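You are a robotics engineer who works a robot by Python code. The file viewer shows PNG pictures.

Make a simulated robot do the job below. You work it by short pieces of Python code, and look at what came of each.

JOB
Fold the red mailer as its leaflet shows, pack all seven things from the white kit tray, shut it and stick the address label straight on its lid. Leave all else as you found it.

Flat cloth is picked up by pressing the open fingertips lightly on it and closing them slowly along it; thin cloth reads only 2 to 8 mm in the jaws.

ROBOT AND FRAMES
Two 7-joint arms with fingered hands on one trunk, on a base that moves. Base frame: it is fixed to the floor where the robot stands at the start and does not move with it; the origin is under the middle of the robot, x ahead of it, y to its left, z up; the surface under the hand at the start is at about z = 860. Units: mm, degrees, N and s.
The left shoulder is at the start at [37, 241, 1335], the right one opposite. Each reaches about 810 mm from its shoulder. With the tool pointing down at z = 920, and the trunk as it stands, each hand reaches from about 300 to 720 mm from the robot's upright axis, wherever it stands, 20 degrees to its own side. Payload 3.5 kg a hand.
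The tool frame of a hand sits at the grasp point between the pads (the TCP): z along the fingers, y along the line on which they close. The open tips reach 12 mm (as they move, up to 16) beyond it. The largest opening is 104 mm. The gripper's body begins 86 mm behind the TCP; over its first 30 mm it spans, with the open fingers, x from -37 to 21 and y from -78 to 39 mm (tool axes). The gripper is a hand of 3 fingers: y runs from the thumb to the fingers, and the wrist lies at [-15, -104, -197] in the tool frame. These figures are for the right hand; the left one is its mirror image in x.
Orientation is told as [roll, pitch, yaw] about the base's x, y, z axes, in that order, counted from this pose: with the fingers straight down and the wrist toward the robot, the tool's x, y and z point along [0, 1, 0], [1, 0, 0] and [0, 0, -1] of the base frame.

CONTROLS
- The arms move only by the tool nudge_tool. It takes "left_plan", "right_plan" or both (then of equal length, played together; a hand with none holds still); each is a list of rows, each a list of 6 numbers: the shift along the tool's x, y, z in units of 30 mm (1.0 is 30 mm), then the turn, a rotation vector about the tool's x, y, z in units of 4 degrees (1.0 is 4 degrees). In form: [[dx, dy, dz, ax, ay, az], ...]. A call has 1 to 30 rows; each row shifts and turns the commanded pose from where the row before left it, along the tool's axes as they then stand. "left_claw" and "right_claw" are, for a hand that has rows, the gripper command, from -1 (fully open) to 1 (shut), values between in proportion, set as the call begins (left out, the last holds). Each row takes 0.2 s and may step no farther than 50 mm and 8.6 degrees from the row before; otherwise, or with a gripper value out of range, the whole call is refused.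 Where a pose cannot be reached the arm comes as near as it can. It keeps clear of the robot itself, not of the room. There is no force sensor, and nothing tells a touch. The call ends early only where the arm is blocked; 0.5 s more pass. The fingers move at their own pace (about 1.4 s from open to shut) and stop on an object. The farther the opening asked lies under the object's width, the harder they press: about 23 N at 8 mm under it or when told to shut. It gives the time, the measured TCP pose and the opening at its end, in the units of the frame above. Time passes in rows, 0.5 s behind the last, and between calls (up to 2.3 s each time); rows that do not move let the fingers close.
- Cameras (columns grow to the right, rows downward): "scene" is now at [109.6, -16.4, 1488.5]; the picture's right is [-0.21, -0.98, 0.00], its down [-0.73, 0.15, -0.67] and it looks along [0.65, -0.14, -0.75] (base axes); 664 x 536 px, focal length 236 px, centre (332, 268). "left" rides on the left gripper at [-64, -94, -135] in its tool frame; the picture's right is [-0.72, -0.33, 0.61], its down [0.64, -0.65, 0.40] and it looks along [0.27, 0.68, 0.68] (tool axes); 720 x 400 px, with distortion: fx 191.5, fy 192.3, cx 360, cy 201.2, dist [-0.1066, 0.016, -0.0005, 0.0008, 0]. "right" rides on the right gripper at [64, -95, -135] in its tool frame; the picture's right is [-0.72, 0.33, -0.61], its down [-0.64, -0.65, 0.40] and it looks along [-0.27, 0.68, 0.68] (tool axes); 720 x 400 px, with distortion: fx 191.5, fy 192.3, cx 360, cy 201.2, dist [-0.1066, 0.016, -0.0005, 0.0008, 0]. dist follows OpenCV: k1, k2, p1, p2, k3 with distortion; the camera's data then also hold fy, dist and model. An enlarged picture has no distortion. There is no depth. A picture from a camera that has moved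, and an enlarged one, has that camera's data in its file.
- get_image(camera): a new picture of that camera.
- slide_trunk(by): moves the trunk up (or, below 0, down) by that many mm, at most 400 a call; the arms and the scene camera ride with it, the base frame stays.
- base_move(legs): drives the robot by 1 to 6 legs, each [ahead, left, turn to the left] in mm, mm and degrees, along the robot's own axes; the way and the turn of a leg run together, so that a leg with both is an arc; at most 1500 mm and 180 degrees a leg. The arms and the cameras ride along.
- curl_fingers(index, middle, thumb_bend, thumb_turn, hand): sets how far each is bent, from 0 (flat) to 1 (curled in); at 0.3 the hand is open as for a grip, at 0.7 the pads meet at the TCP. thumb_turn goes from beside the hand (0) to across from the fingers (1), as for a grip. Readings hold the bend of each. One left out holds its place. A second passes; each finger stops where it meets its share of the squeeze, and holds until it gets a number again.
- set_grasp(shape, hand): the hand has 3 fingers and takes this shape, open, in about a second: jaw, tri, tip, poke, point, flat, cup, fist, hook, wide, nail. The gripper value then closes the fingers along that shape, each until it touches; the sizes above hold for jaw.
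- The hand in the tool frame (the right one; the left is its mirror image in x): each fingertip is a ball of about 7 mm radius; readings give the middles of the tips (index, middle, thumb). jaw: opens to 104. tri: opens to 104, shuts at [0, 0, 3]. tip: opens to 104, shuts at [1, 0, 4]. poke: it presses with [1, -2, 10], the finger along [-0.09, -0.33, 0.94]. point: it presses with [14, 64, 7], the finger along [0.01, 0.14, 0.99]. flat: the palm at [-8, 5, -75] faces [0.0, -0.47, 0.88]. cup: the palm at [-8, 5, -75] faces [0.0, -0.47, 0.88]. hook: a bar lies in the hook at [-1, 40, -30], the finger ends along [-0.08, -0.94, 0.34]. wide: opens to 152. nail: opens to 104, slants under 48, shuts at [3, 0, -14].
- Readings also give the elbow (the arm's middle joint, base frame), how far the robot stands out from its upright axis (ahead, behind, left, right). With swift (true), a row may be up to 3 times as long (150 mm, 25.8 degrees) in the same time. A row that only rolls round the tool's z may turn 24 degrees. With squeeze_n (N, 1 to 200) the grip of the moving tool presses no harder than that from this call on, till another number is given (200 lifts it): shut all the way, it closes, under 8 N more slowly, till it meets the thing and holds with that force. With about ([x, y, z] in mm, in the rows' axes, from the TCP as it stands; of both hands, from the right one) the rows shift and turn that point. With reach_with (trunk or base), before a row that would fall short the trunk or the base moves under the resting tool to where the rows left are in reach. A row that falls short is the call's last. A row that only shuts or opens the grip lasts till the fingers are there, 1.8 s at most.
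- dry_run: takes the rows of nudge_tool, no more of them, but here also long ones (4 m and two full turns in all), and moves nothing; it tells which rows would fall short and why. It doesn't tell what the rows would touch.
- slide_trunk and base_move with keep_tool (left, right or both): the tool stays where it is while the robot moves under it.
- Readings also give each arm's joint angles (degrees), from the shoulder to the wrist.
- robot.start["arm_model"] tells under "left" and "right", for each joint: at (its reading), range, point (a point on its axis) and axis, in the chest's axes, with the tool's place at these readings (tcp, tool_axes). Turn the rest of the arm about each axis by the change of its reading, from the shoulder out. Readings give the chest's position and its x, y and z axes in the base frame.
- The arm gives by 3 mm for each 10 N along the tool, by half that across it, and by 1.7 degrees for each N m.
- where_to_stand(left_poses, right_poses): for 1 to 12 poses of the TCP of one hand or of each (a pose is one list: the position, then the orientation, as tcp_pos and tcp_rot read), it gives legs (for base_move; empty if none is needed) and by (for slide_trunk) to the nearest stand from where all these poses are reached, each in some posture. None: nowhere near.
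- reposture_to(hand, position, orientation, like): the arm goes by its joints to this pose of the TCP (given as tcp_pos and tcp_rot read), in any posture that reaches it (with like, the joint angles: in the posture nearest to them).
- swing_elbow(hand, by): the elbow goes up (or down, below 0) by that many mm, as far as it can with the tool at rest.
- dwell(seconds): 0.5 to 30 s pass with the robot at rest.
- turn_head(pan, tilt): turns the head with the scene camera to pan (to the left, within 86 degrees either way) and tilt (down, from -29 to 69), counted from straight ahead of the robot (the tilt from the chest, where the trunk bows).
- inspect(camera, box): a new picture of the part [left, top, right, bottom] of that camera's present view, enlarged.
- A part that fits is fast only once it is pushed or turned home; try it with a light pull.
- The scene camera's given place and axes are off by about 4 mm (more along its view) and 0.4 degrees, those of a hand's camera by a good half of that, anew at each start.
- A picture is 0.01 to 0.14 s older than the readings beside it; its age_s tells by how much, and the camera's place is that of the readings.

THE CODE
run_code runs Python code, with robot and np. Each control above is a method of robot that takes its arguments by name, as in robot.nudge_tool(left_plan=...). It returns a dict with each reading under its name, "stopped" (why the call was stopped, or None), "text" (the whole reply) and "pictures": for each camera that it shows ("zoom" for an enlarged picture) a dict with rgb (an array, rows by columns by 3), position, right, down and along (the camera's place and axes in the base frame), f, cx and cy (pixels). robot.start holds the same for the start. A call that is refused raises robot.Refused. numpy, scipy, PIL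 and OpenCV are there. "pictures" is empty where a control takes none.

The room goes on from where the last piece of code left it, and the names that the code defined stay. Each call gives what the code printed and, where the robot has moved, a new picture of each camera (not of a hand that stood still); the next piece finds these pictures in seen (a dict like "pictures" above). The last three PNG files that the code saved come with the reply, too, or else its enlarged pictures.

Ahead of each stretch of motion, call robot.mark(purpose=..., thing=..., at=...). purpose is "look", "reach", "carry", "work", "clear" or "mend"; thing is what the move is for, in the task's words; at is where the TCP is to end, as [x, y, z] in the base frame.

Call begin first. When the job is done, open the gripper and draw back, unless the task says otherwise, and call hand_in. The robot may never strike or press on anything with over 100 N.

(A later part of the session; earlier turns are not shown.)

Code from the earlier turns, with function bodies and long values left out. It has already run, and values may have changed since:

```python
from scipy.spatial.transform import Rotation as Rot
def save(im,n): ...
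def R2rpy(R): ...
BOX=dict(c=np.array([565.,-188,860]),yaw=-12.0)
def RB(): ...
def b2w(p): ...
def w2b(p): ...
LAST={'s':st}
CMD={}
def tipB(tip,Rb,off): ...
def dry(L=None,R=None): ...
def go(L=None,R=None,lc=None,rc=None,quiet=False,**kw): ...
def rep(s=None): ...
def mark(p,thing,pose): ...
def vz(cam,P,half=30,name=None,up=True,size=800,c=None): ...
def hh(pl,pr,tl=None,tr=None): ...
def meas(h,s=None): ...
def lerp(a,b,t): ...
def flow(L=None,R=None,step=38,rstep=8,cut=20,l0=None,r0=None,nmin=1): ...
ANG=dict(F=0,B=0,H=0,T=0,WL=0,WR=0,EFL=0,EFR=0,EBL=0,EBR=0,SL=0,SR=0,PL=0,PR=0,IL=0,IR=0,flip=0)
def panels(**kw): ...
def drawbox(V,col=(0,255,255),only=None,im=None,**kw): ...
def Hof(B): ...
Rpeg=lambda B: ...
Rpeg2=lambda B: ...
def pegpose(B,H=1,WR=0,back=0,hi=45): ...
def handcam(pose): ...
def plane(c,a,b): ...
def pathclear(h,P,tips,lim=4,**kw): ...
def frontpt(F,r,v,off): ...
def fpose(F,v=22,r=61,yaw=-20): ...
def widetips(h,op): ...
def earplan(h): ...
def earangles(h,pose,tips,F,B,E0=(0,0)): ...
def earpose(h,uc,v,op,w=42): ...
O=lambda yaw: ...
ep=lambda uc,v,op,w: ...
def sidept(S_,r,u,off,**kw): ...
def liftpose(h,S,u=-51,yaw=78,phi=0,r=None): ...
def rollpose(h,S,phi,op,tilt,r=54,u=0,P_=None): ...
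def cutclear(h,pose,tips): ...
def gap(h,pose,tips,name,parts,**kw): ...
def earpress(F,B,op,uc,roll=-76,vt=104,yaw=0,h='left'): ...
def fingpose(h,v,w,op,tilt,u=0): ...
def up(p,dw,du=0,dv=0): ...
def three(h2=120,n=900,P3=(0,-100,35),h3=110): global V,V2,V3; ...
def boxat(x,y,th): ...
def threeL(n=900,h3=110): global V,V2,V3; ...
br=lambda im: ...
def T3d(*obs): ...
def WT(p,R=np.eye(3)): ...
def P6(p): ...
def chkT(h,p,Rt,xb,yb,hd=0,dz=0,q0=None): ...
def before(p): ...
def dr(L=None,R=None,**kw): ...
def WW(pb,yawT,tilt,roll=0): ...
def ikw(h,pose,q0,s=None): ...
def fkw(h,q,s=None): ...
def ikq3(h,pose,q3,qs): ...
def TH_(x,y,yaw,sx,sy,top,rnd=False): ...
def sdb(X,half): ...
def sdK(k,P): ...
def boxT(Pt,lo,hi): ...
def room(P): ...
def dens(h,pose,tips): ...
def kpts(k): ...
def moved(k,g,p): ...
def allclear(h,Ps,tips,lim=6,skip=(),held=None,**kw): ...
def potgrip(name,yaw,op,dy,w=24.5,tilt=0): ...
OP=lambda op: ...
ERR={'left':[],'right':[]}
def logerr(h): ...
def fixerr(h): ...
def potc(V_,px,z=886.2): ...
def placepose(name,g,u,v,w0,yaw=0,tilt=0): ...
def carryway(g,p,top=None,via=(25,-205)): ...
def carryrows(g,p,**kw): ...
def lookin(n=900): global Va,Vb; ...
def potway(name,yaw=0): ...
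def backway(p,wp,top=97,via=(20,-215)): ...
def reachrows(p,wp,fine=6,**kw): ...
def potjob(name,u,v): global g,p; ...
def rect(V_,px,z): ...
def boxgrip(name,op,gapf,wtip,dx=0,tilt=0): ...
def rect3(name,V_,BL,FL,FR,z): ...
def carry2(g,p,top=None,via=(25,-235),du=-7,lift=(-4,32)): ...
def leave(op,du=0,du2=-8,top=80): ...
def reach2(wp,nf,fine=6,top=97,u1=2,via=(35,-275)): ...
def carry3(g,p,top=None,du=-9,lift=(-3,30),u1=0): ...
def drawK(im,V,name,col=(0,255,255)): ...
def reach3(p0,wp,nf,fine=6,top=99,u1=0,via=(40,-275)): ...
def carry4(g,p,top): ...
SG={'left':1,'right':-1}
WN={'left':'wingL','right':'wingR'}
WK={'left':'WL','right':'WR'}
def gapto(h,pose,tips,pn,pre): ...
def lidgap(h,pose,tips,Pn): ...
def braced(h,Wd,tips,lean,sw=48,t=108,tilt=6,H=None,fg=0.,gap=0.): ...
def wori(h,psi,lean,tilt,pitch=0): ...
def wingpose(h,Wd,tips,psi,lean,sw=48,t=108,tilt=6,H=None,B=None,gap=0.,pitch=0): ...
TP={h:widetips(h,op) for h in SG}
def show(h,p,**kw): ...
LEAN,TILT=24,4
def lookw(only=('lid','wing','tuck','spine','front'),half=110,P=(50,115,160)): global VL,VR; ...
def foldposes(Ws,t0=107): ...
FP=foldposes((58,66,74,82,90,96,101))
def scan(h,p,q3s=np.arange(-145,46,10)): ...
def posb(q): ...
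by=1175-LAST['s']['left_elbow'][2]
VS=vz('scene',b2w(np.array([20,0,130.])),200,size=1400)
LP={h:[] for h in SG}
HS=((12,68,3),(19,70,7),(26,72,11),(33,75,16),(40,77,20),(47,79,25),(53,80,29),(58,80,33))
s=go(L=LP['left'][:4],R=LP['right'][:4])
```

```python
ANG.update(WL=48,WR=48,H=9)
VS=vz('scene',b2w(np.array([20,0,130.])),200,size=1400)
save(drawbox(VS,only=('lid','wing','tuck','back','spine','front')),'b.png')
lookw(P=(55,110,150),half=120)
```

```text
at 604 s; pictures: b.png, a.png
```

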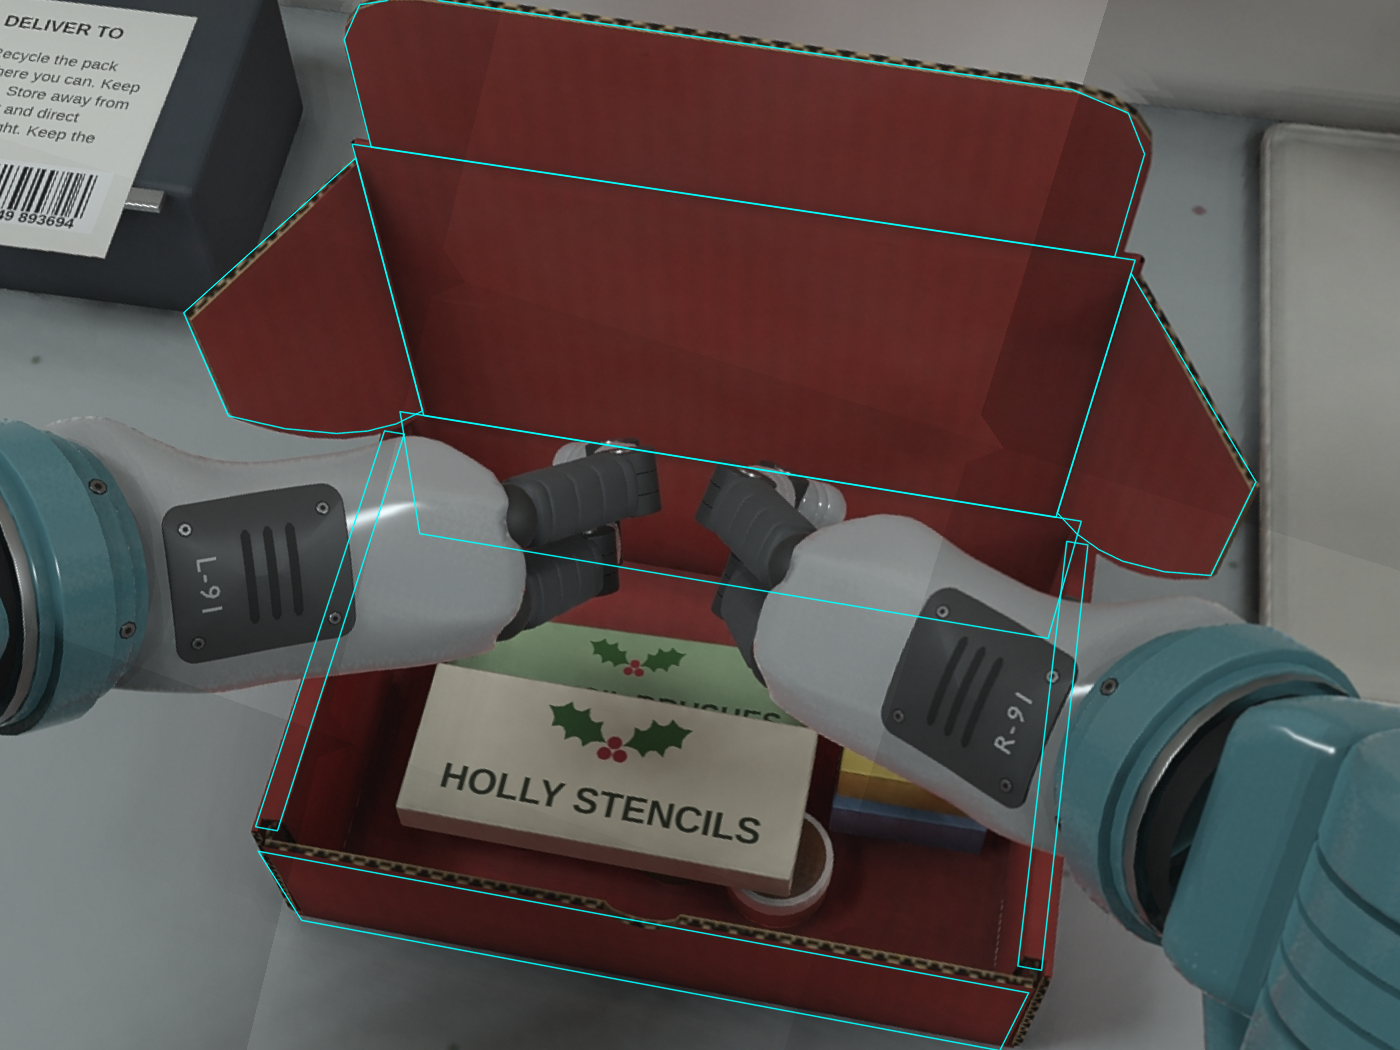

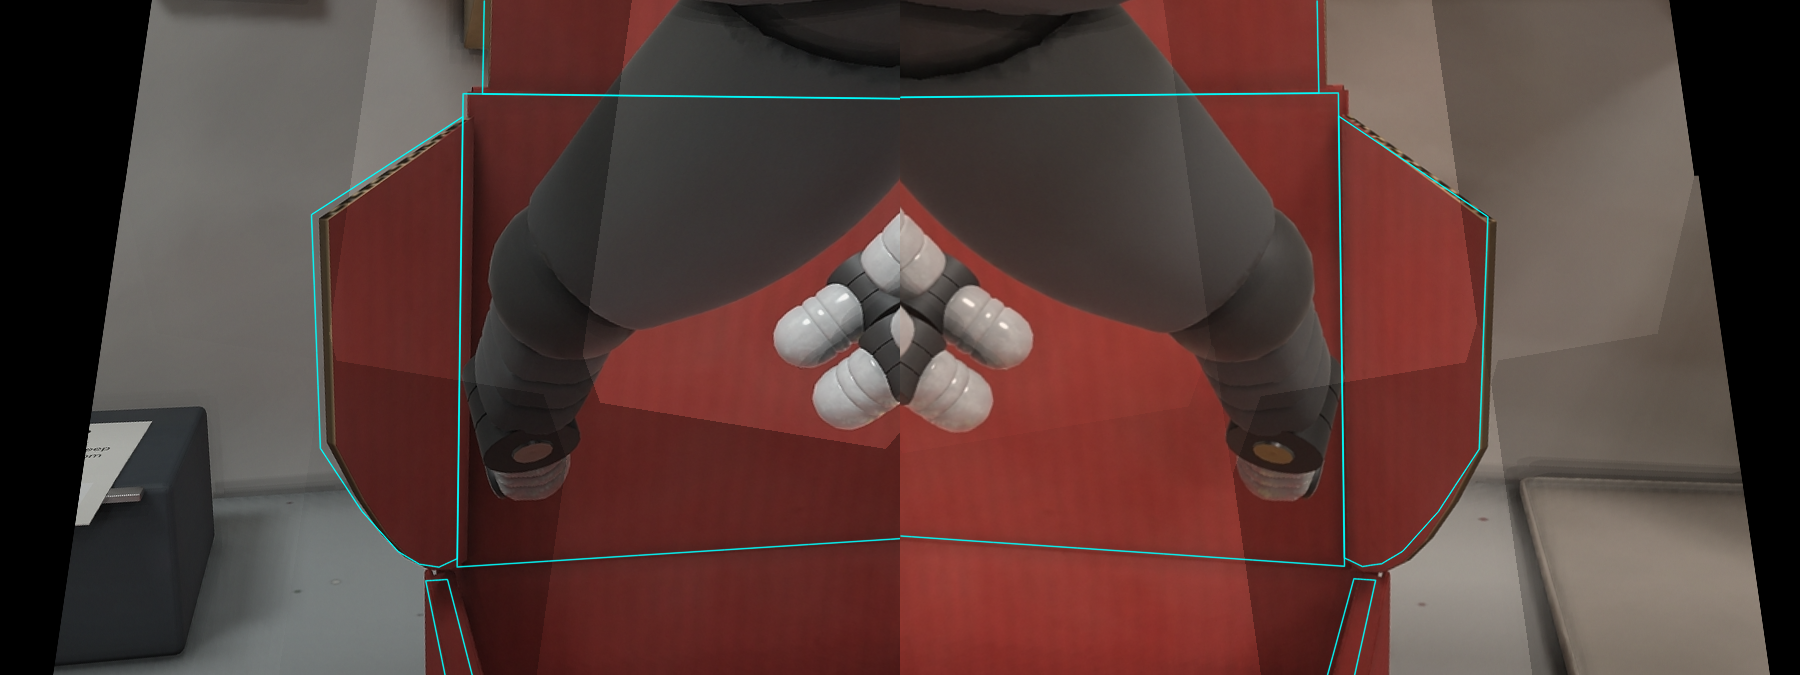

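```python
BOX['c']=b2w(np.array([0.,-0.9,0])); ANG.update(WL=50,WR=48.5,H=9)
def pinch(h,Wd,lam,sw=36,t=106,H=None,dpsi=0,back=0,**kw):
    kw[WK[h]]=Wd
    if H is not None: kw['H']=H
    (o,d,ax,n),_=panels(**kw)[WN[h]]; l=np.radians(lam); z=-(np.cos(l)*ax+np.sin(l)*d); Rb=np.c_[np.cross(n,z),n,z]
    Rb=Rot.from_rotvec(ax*np.radians(dpsi)*SG[h]).as_matrix()@Rb
    return tipB(o+sw*d+t*ax-back*Rb[:,2],Rb,[0,0,3.5])
T36={h:widetips(h,36) for h in SG}; T0={h:widetips(h,1) for h in SG}
PIN={h:pinch(h,ANG[WK[h]],34,dpsi=4) for h in SG}
AP={}
for h in SG:
    c=CMD[h]; a=pinch(h,ANG[WK[h]],36,dpsi=8,back=42); ab=w2b(a[0]); m=lerp(c,a,.55)
    AP[h]=[(b2w(np.array([4,SG[h]*122,190.])),m[1]),a]
    print(h,w2b(PIN[h][0]).round(0),R2rpy(RB().T@PIN[h][1]),ab.round(0),allclear(h,[PIN[h]],T36[h],lim=20))
La,Ra=flow(L=AP['left']+[PIN['left']],R=AP['right']+[PIN['right']],step=22,rstep=7,cut=14)
print(len(La),allclear('left',La,T36['left'],lim=12),allclear('right',Ra,T36['right'],lim=12),allclear('right',Ra[:3],TP['right'],lim=12))
F2={h:[pinch(h,w,34,dpsi=np.interp(w,[49,96],[4,4])) for w in (57,65,73,81,89,96)] for h in SG}
HS=((15,33),(22,31),(29,28),(36,25),(43,21),(50,17),(57,13),(64,9))
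L2={h:[pinch(h,96,lam,H=H,dpsi=4) for H,lam in HS] for h in SG}
for i,(H,lam) in enumerate(HS): print(H,w2b(L2['right'][i][0]).round(0),allclear('right',[L2['right'][i]],T0['right'],lim=14,H=H,WL=96,WR=96,skip=('wingR',)))
t=dry(L=La+F2['left']+L2['left'],R=Ra+F2['right']+L2['right'])
for h in SG:
    p=L2[h][-1]; print(h,'wrist',w2b(p[0]+p[1]@np.array([15*SG[h],-104,-197])).round(0),'cam',w2b(p[0]+p[1]@np.array([-66*SG[h],-101,-141])).round(0))
print([(int(q[0]),int(q[2]),int(q[4]),int(q[5]),int(q[6])) for q in map(posb,scan('left',L2['left'][-1]))])
```

```text
left [ 43. 129. 177.] [  37.2    2.3 -125.9] [ 20. 142. 209.] {'wingL:thumbtip': (15.3, 0)}
right [  44. -130.  177.] [-37.1   2.4 127.4] [  21. -143.  209.] {'wingR:thumbtip': (15.3, 0)}
9 {'wingL:thumbtip': (4.3, 3)} {'wingR:thumbtip': (4.8, 4)} {'wingR:thumbtip': (9.9, 2)}
15 [  24. -101.  171.] {}
22 [  12. -101.  164.] {}
29 [   1. -101.  155.] {}
36 [  -8. -101.  145.] {}
43 [ -17. -101.  134.] {}
50 [ -23. -101.  122.] {'lid:middle': (13.9, 0)}
57 [ -29. -101.  109.] {'lid:middle': (13.1, 0)}
64 [ -33. -101.   96.] {'lid:middle': (12.4, 0), 'tuck:palm': (13.4, 0), 'spineR:thumbtip': (12.1, 0), 'innerR:thumbtip': (13.6, 0)}
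every row is in reach
left fingertips at the last pose, as now bent (base frame): [[594.0, -139.0, 955.0], [600.0, -137.0, 971.0], [599.0, -63.0, 949.0]]
right fingertips at the last pose, as now bent (base frame): [[576.0, -263.0, 954.0], [582.0, -267.0, 970.0], [560.0, -336.0, 948.0]]
left wrist [-219.  200.  168.] cam [-197.  185.   73.]
right wrist [-219. -200.  168.] cam [-197. -185.   73.]
[(70, -144, 117, 73, -122), (63, -135, 114, 65, -126), (55, -125, 112, 58, -129), (47, -114, 110, 53, -132), (39, -105, 109, 48, -135), (30, -95, 108, 43, -137), (22, -85, 108, 38, -139), (14, -75, 107, 33, -142), (5, -65, 108, 28, -145), (-2, -55, 109, 22, -150), (-9, -45, 112, 16, -158), (-16, -35, 129, 8, -178), (-22, -25, -146, 6, 91), (-27, -15, -112, 17, 49), (-30, -5, -107, 31, 36), (-30, 5, -109, 47, 28), (-27, 14, -112, 60, 22)]
at 604 s; pictures: scene
```

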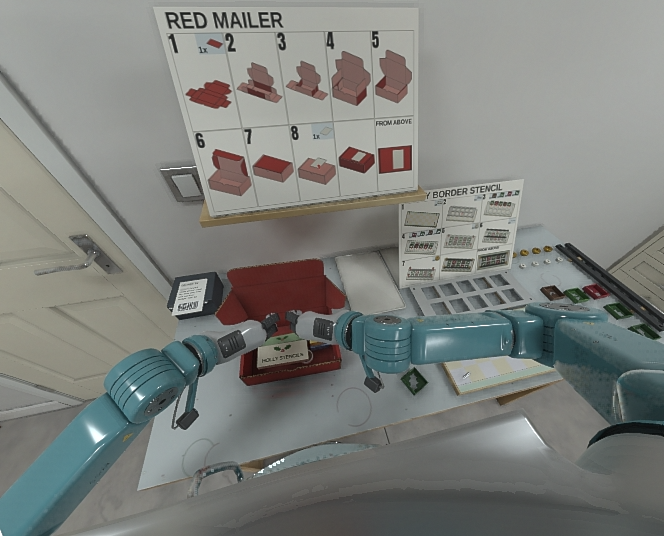

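```python
T40={h:widetips(h,40) for h in SG}
for h in SG:
    c=CMD[h]; a=pinch(h,ANG[WK[h]],36,dpsi=6,back=44); m=lerp(c,a,.6)
    AP[h]=[(b2w(np.array([-3,SG[h]*122,194.])),m[1]),a]
La,Ra=flow(L=AP['left']+[PIN['left']],R=AP['right']+[PIN['right']],step=22,rstep=7,cut=14)
print(len(La),allclear('left',La,T40['left'],lim=12),allclear('right',Ra,T40['right'],lim=12),allclear('right',Ra[:3],TP['right'],lim=12),dr(L=La,R=Ra))
mark('mend',"new hold on the lid's two wings",PIN['right'])
s=go(L=La,R=Ra,lc=OP(40),rc=OP(40))
for h in SG: ERR[h].clear(); logerr(h)
lookw(P=(52,128,170),half=75)
for h in SG: print(h,allclear(h,[meas(h)],np.array(s[h+'_fingertips']),lim=25))
```

```text
9 {'wingL:thumbtip': (9.7, 4)} {'wingR:thumbtip': (9.3, 4)} {} every row is in reach
t 606.3 stopped None
L B [ 42.5 130.4 176.7] rpy [  37.4    2.1 -125.9] err [-0.7  1.5 -0.2] [-0.3 -0.  -0. ] w 40.0 wide [0.55, 0.54, 0.55, 1.0] q [ 38  49 -42 105 -83  67  73]
   tips [[-6.1, 27.7, 3.7], [11.1, 26.7, 3.4], [-0.2, -27.9, 2.0]] B [[24.3, 109.7, 169.0], [35.6, 102.3, 179.8], [59.8, 152.4, 176.0]]
R B [  43.8 -130.3  176.8] rpy [-37.2   2.7 127.4] err [-0.1 -0.7 -0.1] [-0.2 -0.2 -0.1] w 39.2 wide [0.55, 0.54, 0.55, 1.0] q [  84   52 -104  110  114  -32 -103]
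   tips [[6.2, 27.2, 3.8], [-10.5, 27.0, 3.7], [0.1, -28.1, 3.2]] B [[25.4, -110.6, 168.8], [35.8, -102.3, 178.9], [62.4, -151.6, 175.5]]
left {'wingL:middletip': (16.5, 0)}
right {'wingR:middletip': (17.1, 0)}
at 606 s; pictures: scene, right, left, a.png
```

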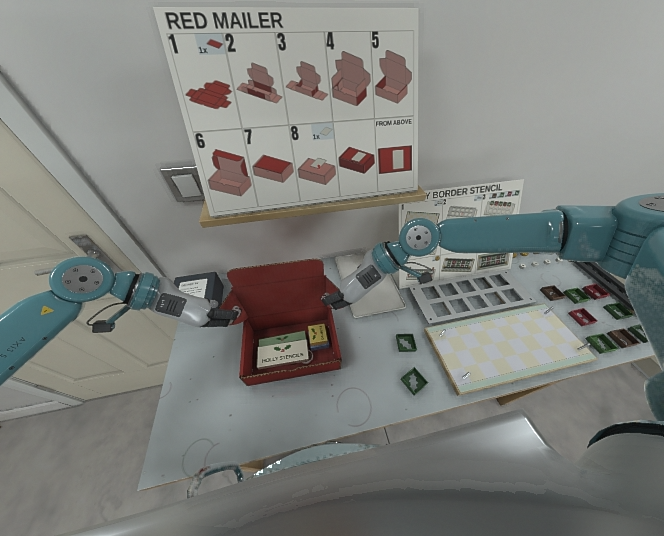

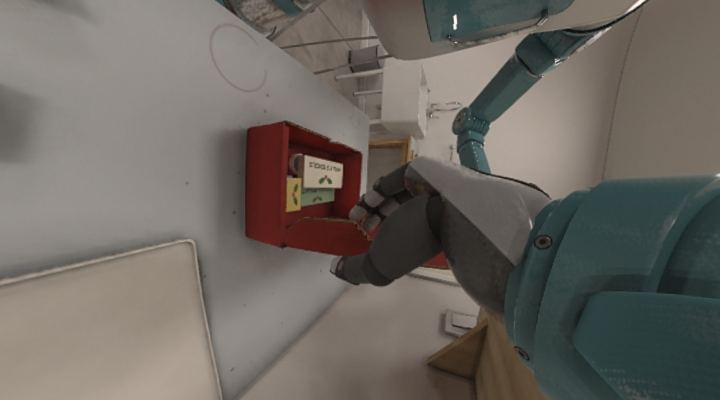

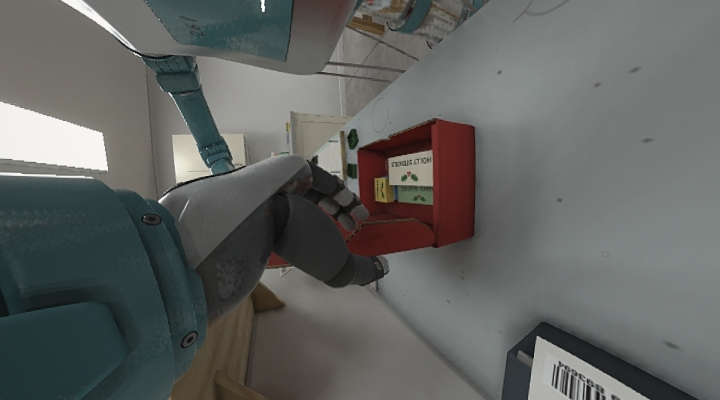

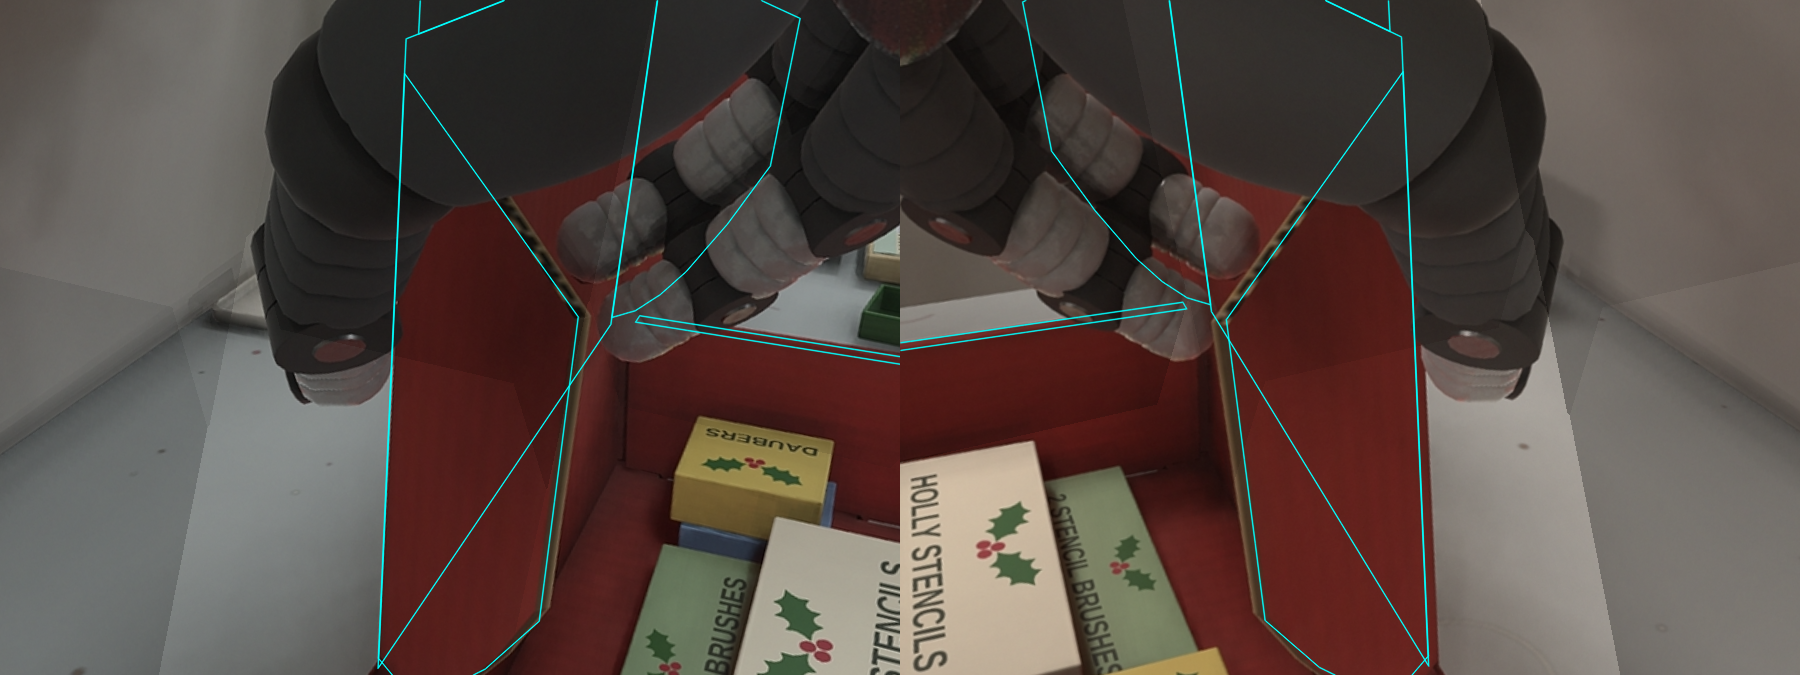

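```python
s=go(L=[CMD['left']],R=[CMD['right']],lc=1,rc=1)
print(dr(L=F2['left']+L2['left'],R=F2['right']+L2['right']))
lookw(P=(52,128,170),half=75)
```

```text
t 608.6 stopped None
L B [ 42.9 130.2 176.8] rpy [  37.5    2.  -125.9] err [-0.4  1.3 -0.1] [-0.4 -0.1 -0. ] w 0.0 wide [0.71, 0.7, 0.69, 1.0] q [ 38  49 -42 105 -83  67  73]
   tips [[-8.4, 3.3, 2.7], [11.1, 5.7, 3.4], [-0.8, -7.7, 2.2]] B [[37.0, 130.6, 169.4], [48.2, 119.0, 180.7], [48.0, 136.0, 174.8]]
R B [  44.3 -129.5  176.8] rpy [-37.2   2.7 127.4] err [ 0.4  0.2 -0.1] [-0.2 -0.2 -0.1] w 0.0 wide [0.71, 0.7, 0.7, 1.0] q [  84   52 -105  110  114  -32 -103]
   tips [[5.4, 5.8, 3.7], [-12.1, 6.5, 3.5], [-0.3, -7.6, 2.2]] B [[39.3, -126.3, 170.3], [49.6, -117.0, 181.0], [50.2, -134.6, 175.6]]
every row is in reach
at 609 s; pictures: scene, right, left, a.png
```

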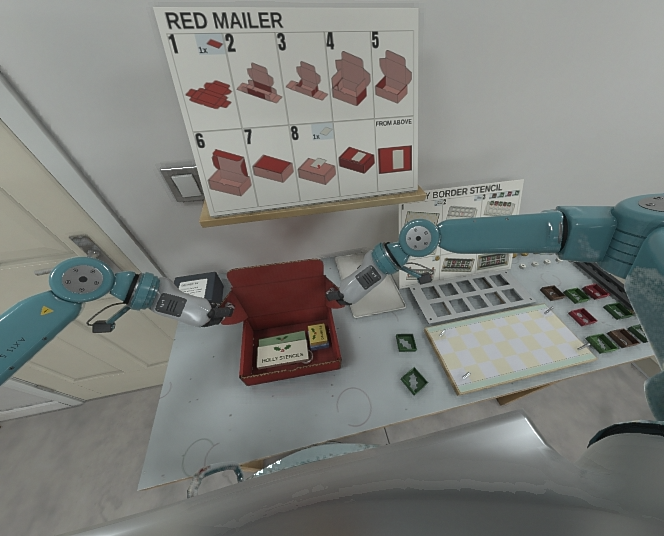

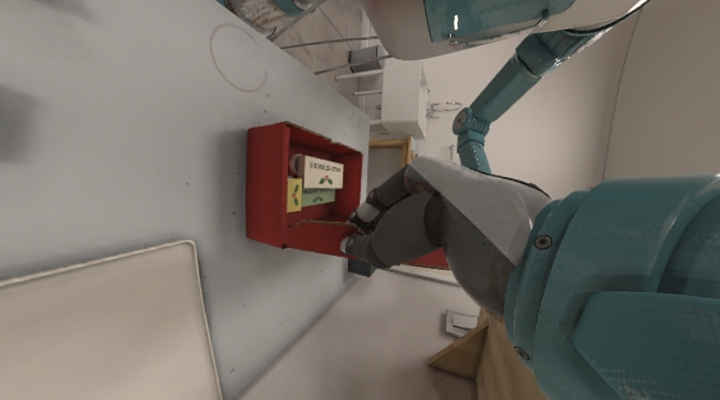

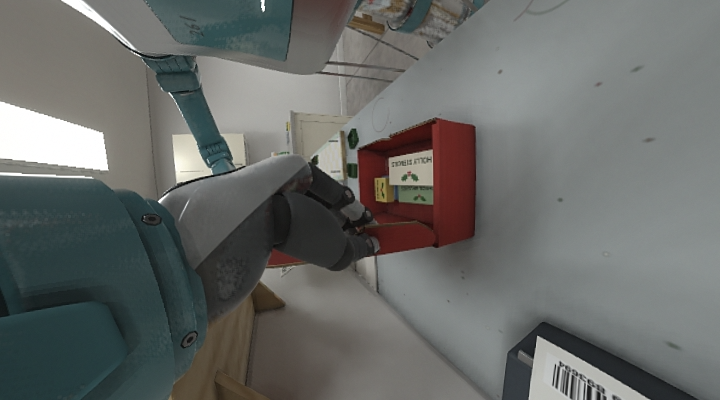

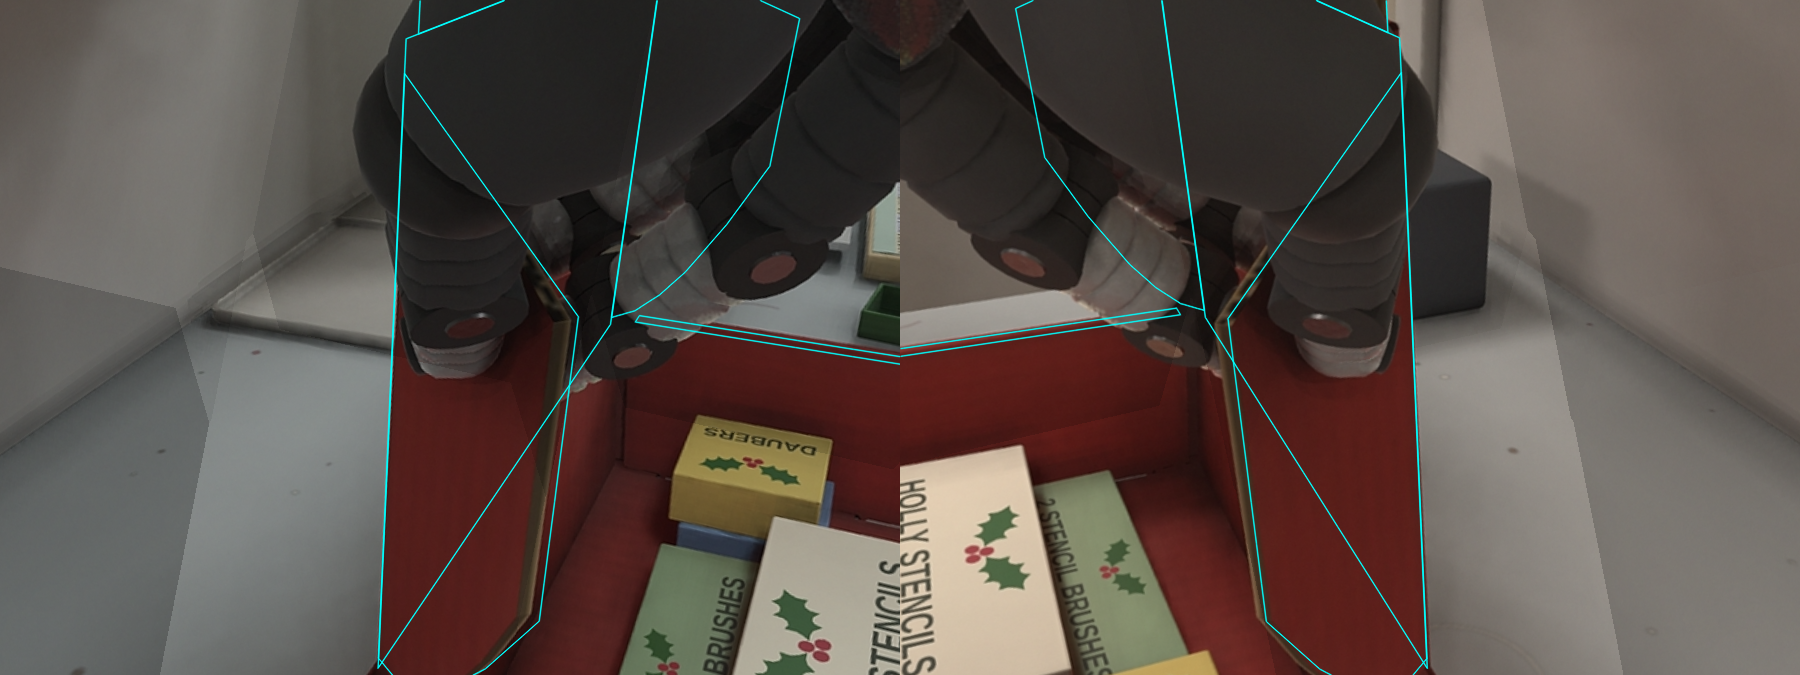

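```python
for h in SG: ERR[h].clear()
F2={h:[pinch(h,w,34,dpsi=4) for w in (57,65,73,81,89,97.5)] for h in SG}
mark('work',"fold the lid's two wings",F2['right'][-1])
s=go(L=F2['left'],R=F2['right']); ANG.update(WL=95,WR=95); lookw(P=(35,95,135),half=110)
```

```text
t 610.4 stopped None
L B [ 34.2  99.6 175.8] rpy [ 38.   -1.1 -78.4] err [-0.6  0.1 -0.5] [-0.3 -0.2  0.1] w 0.0 wide [0.71, 0.7, 0.69, 1.0] q [  23   42  -40  130 -146   60  147]
   tips [[-6.9, 2.9, 2.9], [11.1, 5.7, 3.4], [-0.7, -8.1, 3.1]] B [[31.2, 95.9, 169.3], [46.0, 96.3, 180.1], [33.9, 107.8, 172.8]]
R B [  35.7 -100.5  176.5] rpy [-38.   -0.8  78.5] err [ 0.8 -1.   0.2] [-0.  -0.1 -0.1] w 0.0 wide [0.71, 0.7, 0.7, 1.0] q [ 64  44 -89 130  17 -58  11]
   tips [[6.3, 3.7, 3.0], [-12.1, 6.5, 3.5], [-0.4, -6.2, 3.3]] B [[33.4, -96.2, 170.3], [48.4, -96.5, 181.3], [36.8, -107.0, 174.1]]
at 611 s; pictures: scene, right, left, a.png
```

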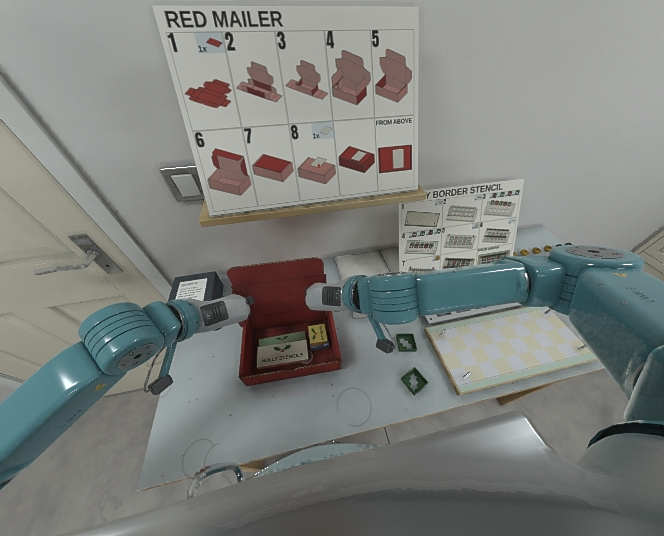

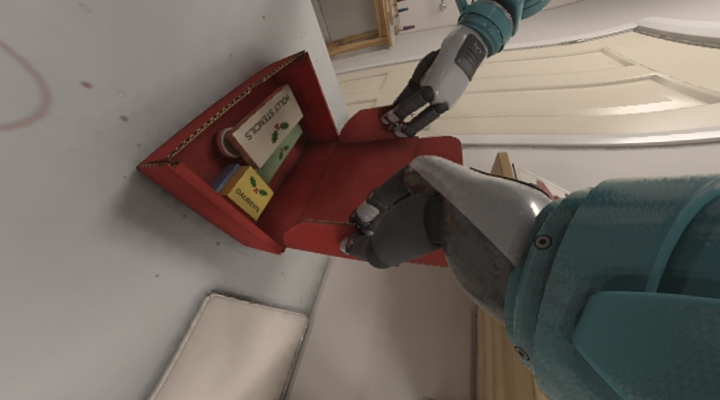

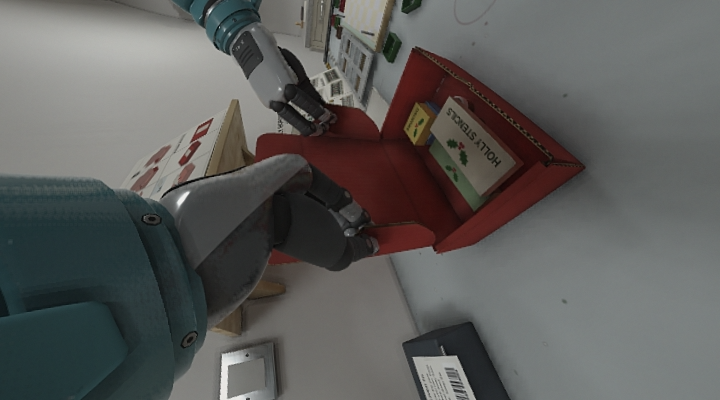

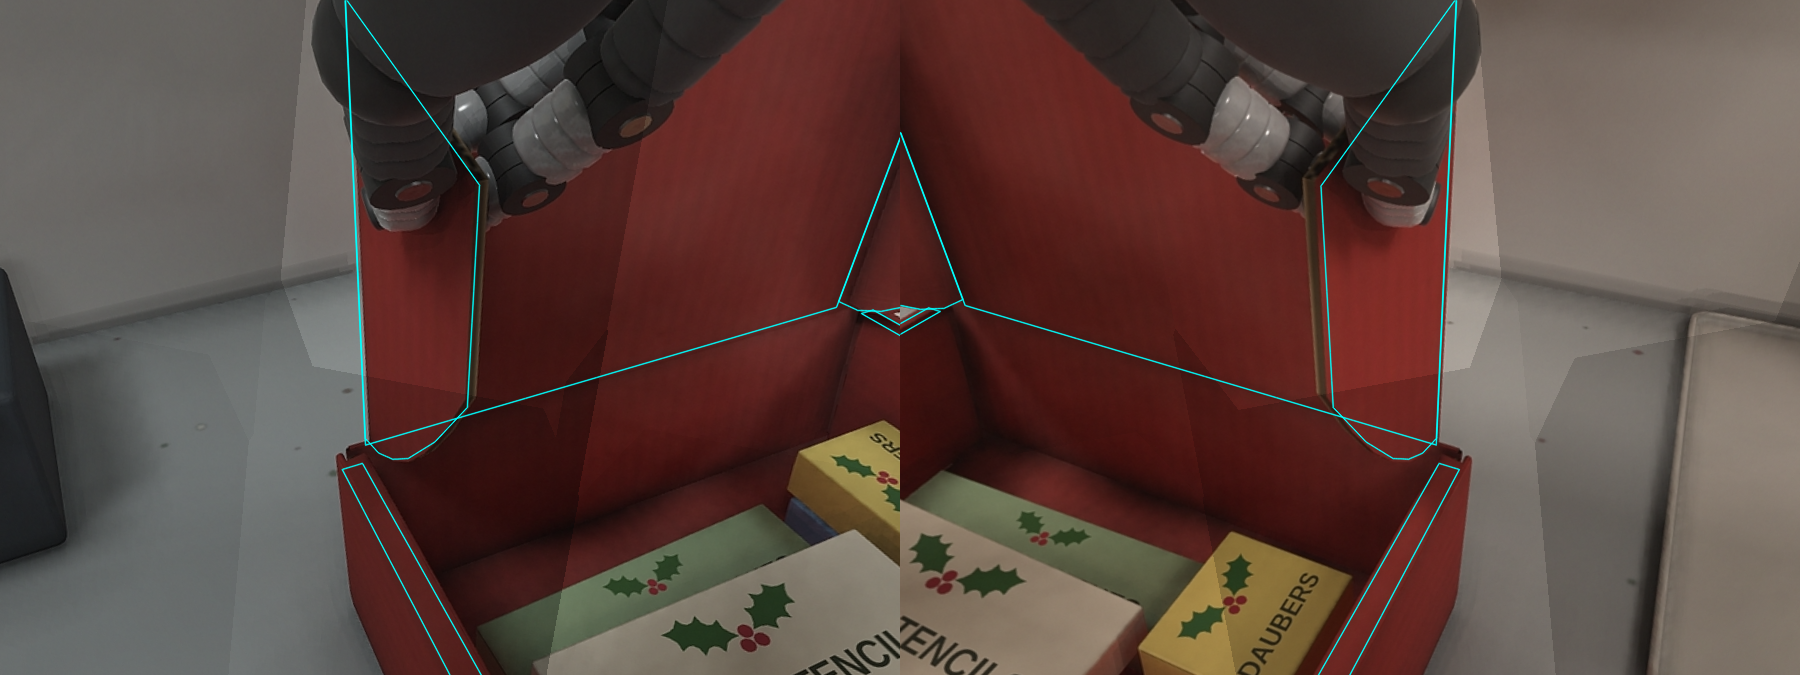

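```python
HS=((14,33.5),(20,32),(26,30),(32,27.5),(38,25),(44,22),(50,18.5),(56,14.5),(62,10.5))
L2={h:[pinch(h,97,lam,H=H,dpsi=4) for H,lam in HS] for h in SG}
print(dr(L=L2['left'],R=L2['right']))
mark('work','lower the lid with its wings inside the side walls',L2['right'][-1])
s=go(L=L2['left'][:5],R=L2['right'][:5]); ANG.update(WL=96,WR=96,H=38); lookw(P=(10,85,105),half=120)
VS=vz('scene',b2w(np.array([0,0,110.])),200,size=1200)
save(drawbox(VS,only=('lid','wing','tuck','back','spine','front')),'b.png')
```

```text
every row is in reach
t 612.1 stopped None
L B [-12.4  99.9 144. ] rpy [ 58.   -5.9 -80.6] err [-1.7 -0.   2.4] [ 0.1 -0.5  0.1] w 0.0 wide [0.71, 0.71, 0.69, 1.0] q [ -15   31  -24  134 -164   34  119]
   tips [[-6.9, 2.9, 2.9], [11.2, 5.9, 2.6], [-0.7, -8.1, 3.1]] B [[-13.0, 96.1, 136.9], [-3.6, 96.3, 152.7], [-11.4, 108.0, 140.9]]
R B [ -11.8 -100.2  143.4] rpy [-58.   -5.9  80.8] err [-1.1 -0.3  1.8] [-0.1 -0.5 -0. ] w 0.0 wide [0.71, 0.71, 0.7, 1.0] q [ 43  45 -96 133 -32 -60  18]
   tips [[6.3, 3.7, 3.0], [-11.0, 6.0, 2.6], [-0.4, -6.2, 3.3]] B [[-11.9, -95.8, 136.9], [-3.1, -96.4, 151.9], [-9.8, -106.7, 141.4]]
at 612 s; pictures: scene, right, left, a.png, b.png
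```

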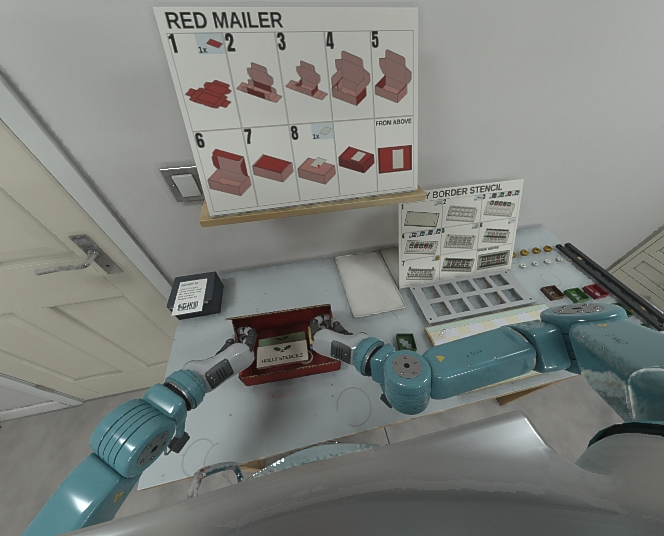

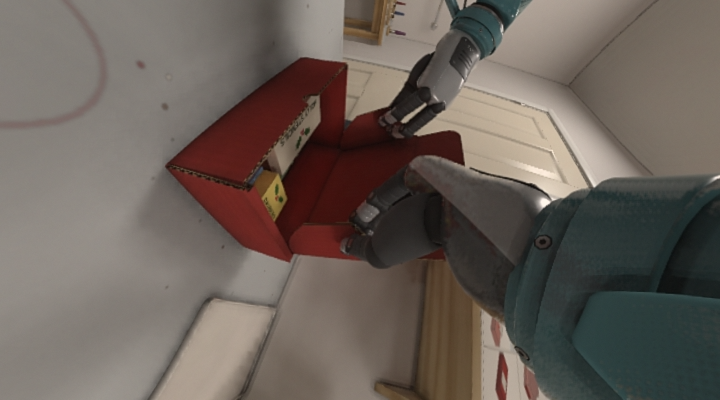

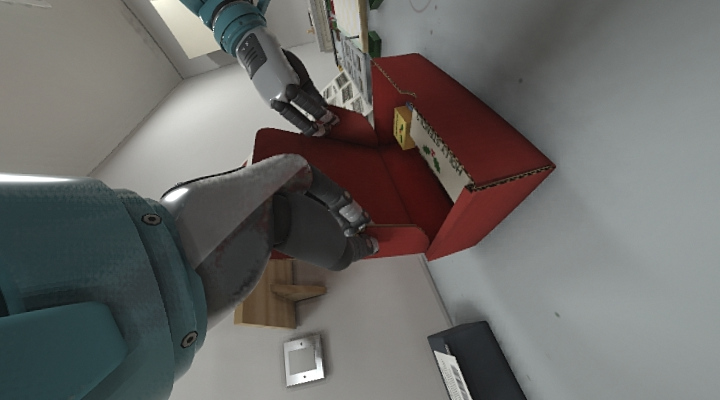

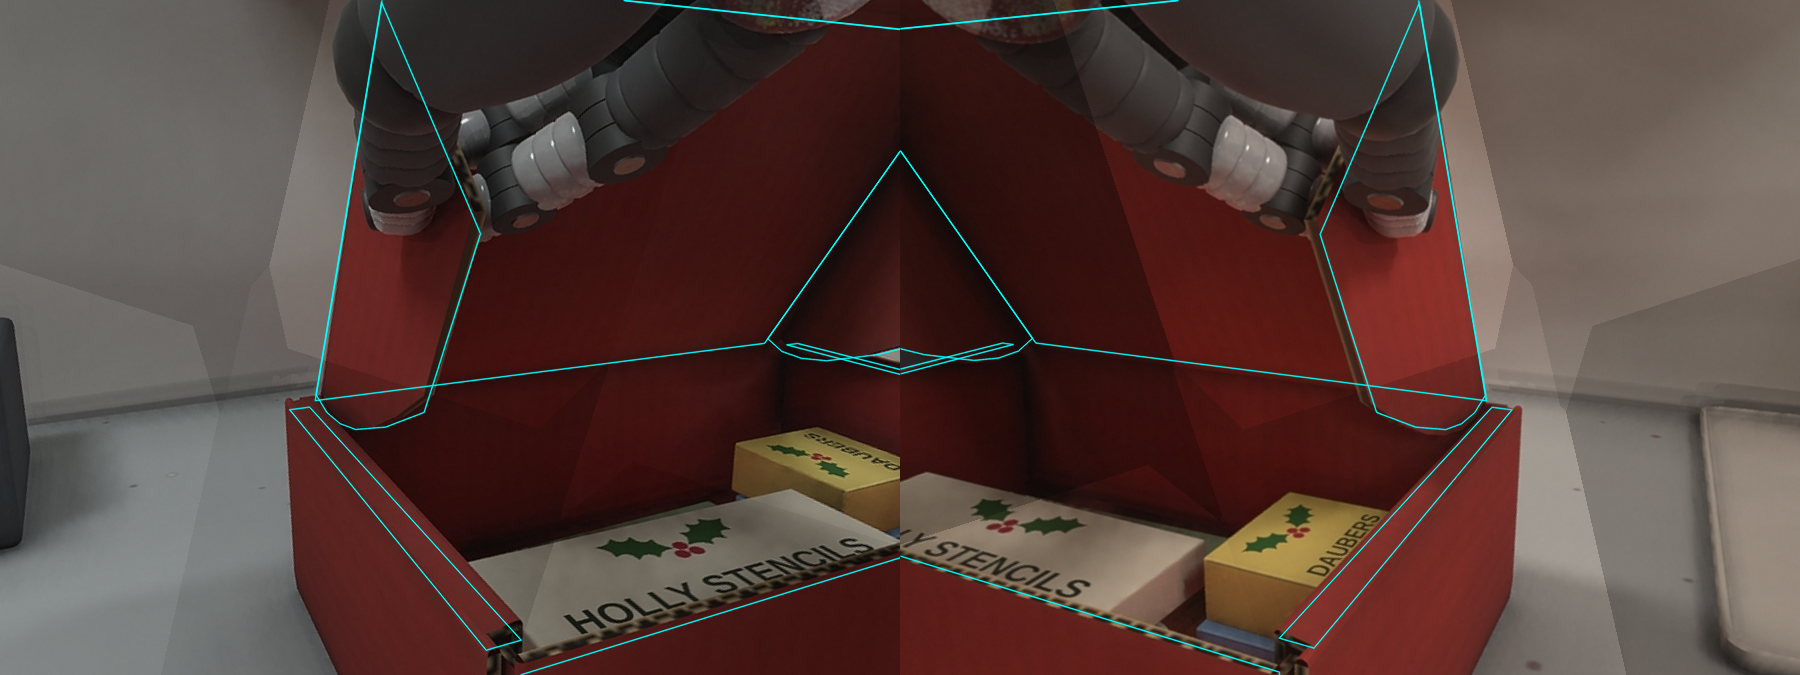

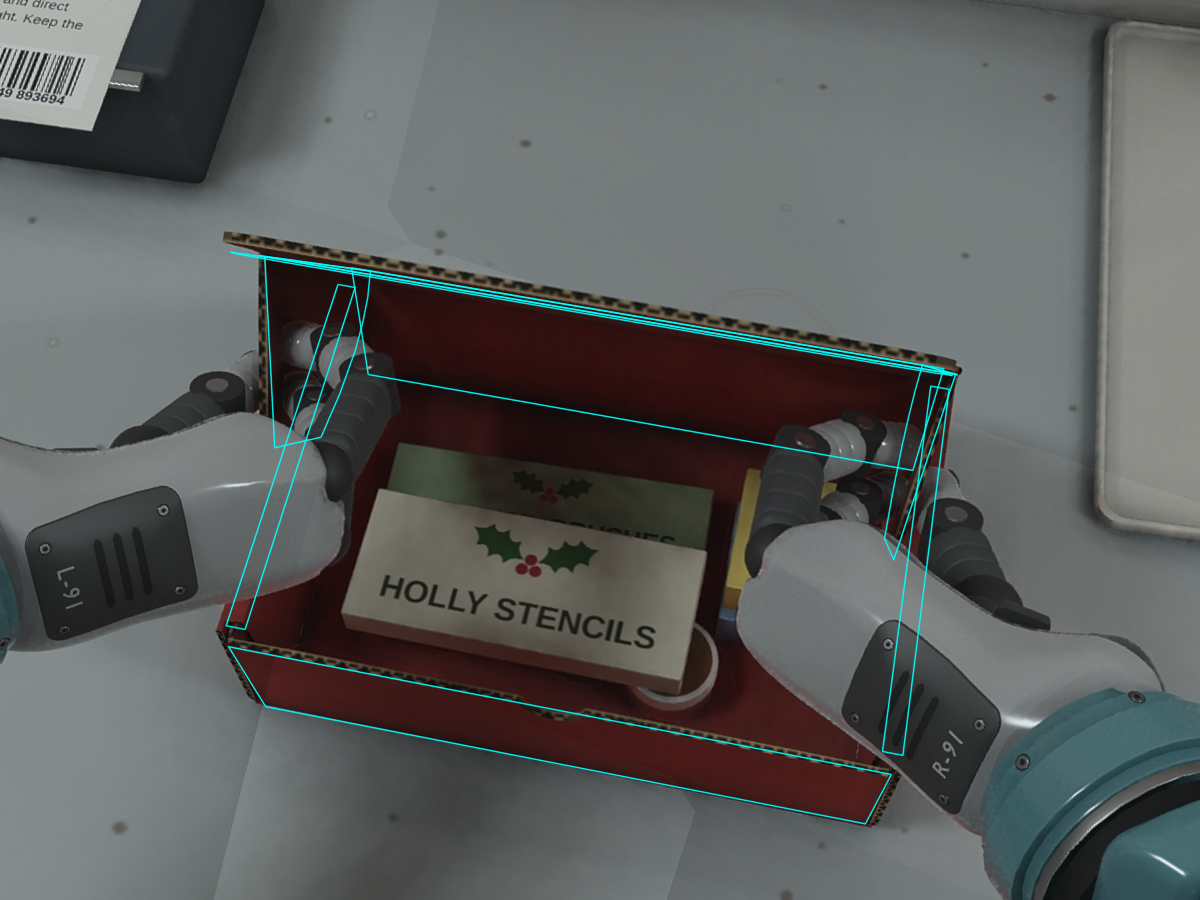

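```python
print(dr(L=L2['left'][5:],R=L2['right'][5:]))
s=go(L=L2['left'][5:],R=L2['right'][5:]); ANG.update(H=61); lookw(P=(-10,85,90),half=120)
VS=vz('scene',b2w(np.array([-10,0,100.])),200,size=1200)
save(drawbox(VS,only=('lid','wing','tuck','back','spine','front')),'b.png'); print(s['left_elbow'],s['right_elbow'])
```

```text
every row is in reach
t 613.4 stopped None
L B [-32.6 100.  101.4] rpy [ 67.5  -9.3 -84.1] err [-0.9 -0.   1.9] [-0.  -0.6 -0.1] w 0.0 wide [0.71, 0.71, 0.69, 1.0] q [ -22   32  -26  122 -164    6  109]
   tips [[-6.2, 2.6, 4.5], [11.2, 5.0, 2.2], [-0.1, -8.1, 3.5]] B [[-30.5, 96.5, 94.5], [-26.0, 97.3, 111.6], [-30.2, 108.1, 98.7]]
R B [-34.  -99.5 102.6] rpy [-67.9  -9.1  84.1] err [-2.2  0.6  3.1] [-0.2 -0.9 -0. ] w 0.0 wide [0.71, 0.71, 0.7, 1.0] q [ 32  44 -98 121 -61 -56  30]
   tips [[6.3, 3.7, 3.0], [-10.8, 4.6, 3.3], [-0.4, -6.2, 3.3]] B [[-33.1, -94.8, 96.3], [-26.5, -97.1, 112.0], [-31.4, -105.7, 100.8]]
[217.4, 204.5, 1084.7] [330.5, -628.6, 1125.0]
at 613 s; pictures: scene, right, left, a.png, b.png
```

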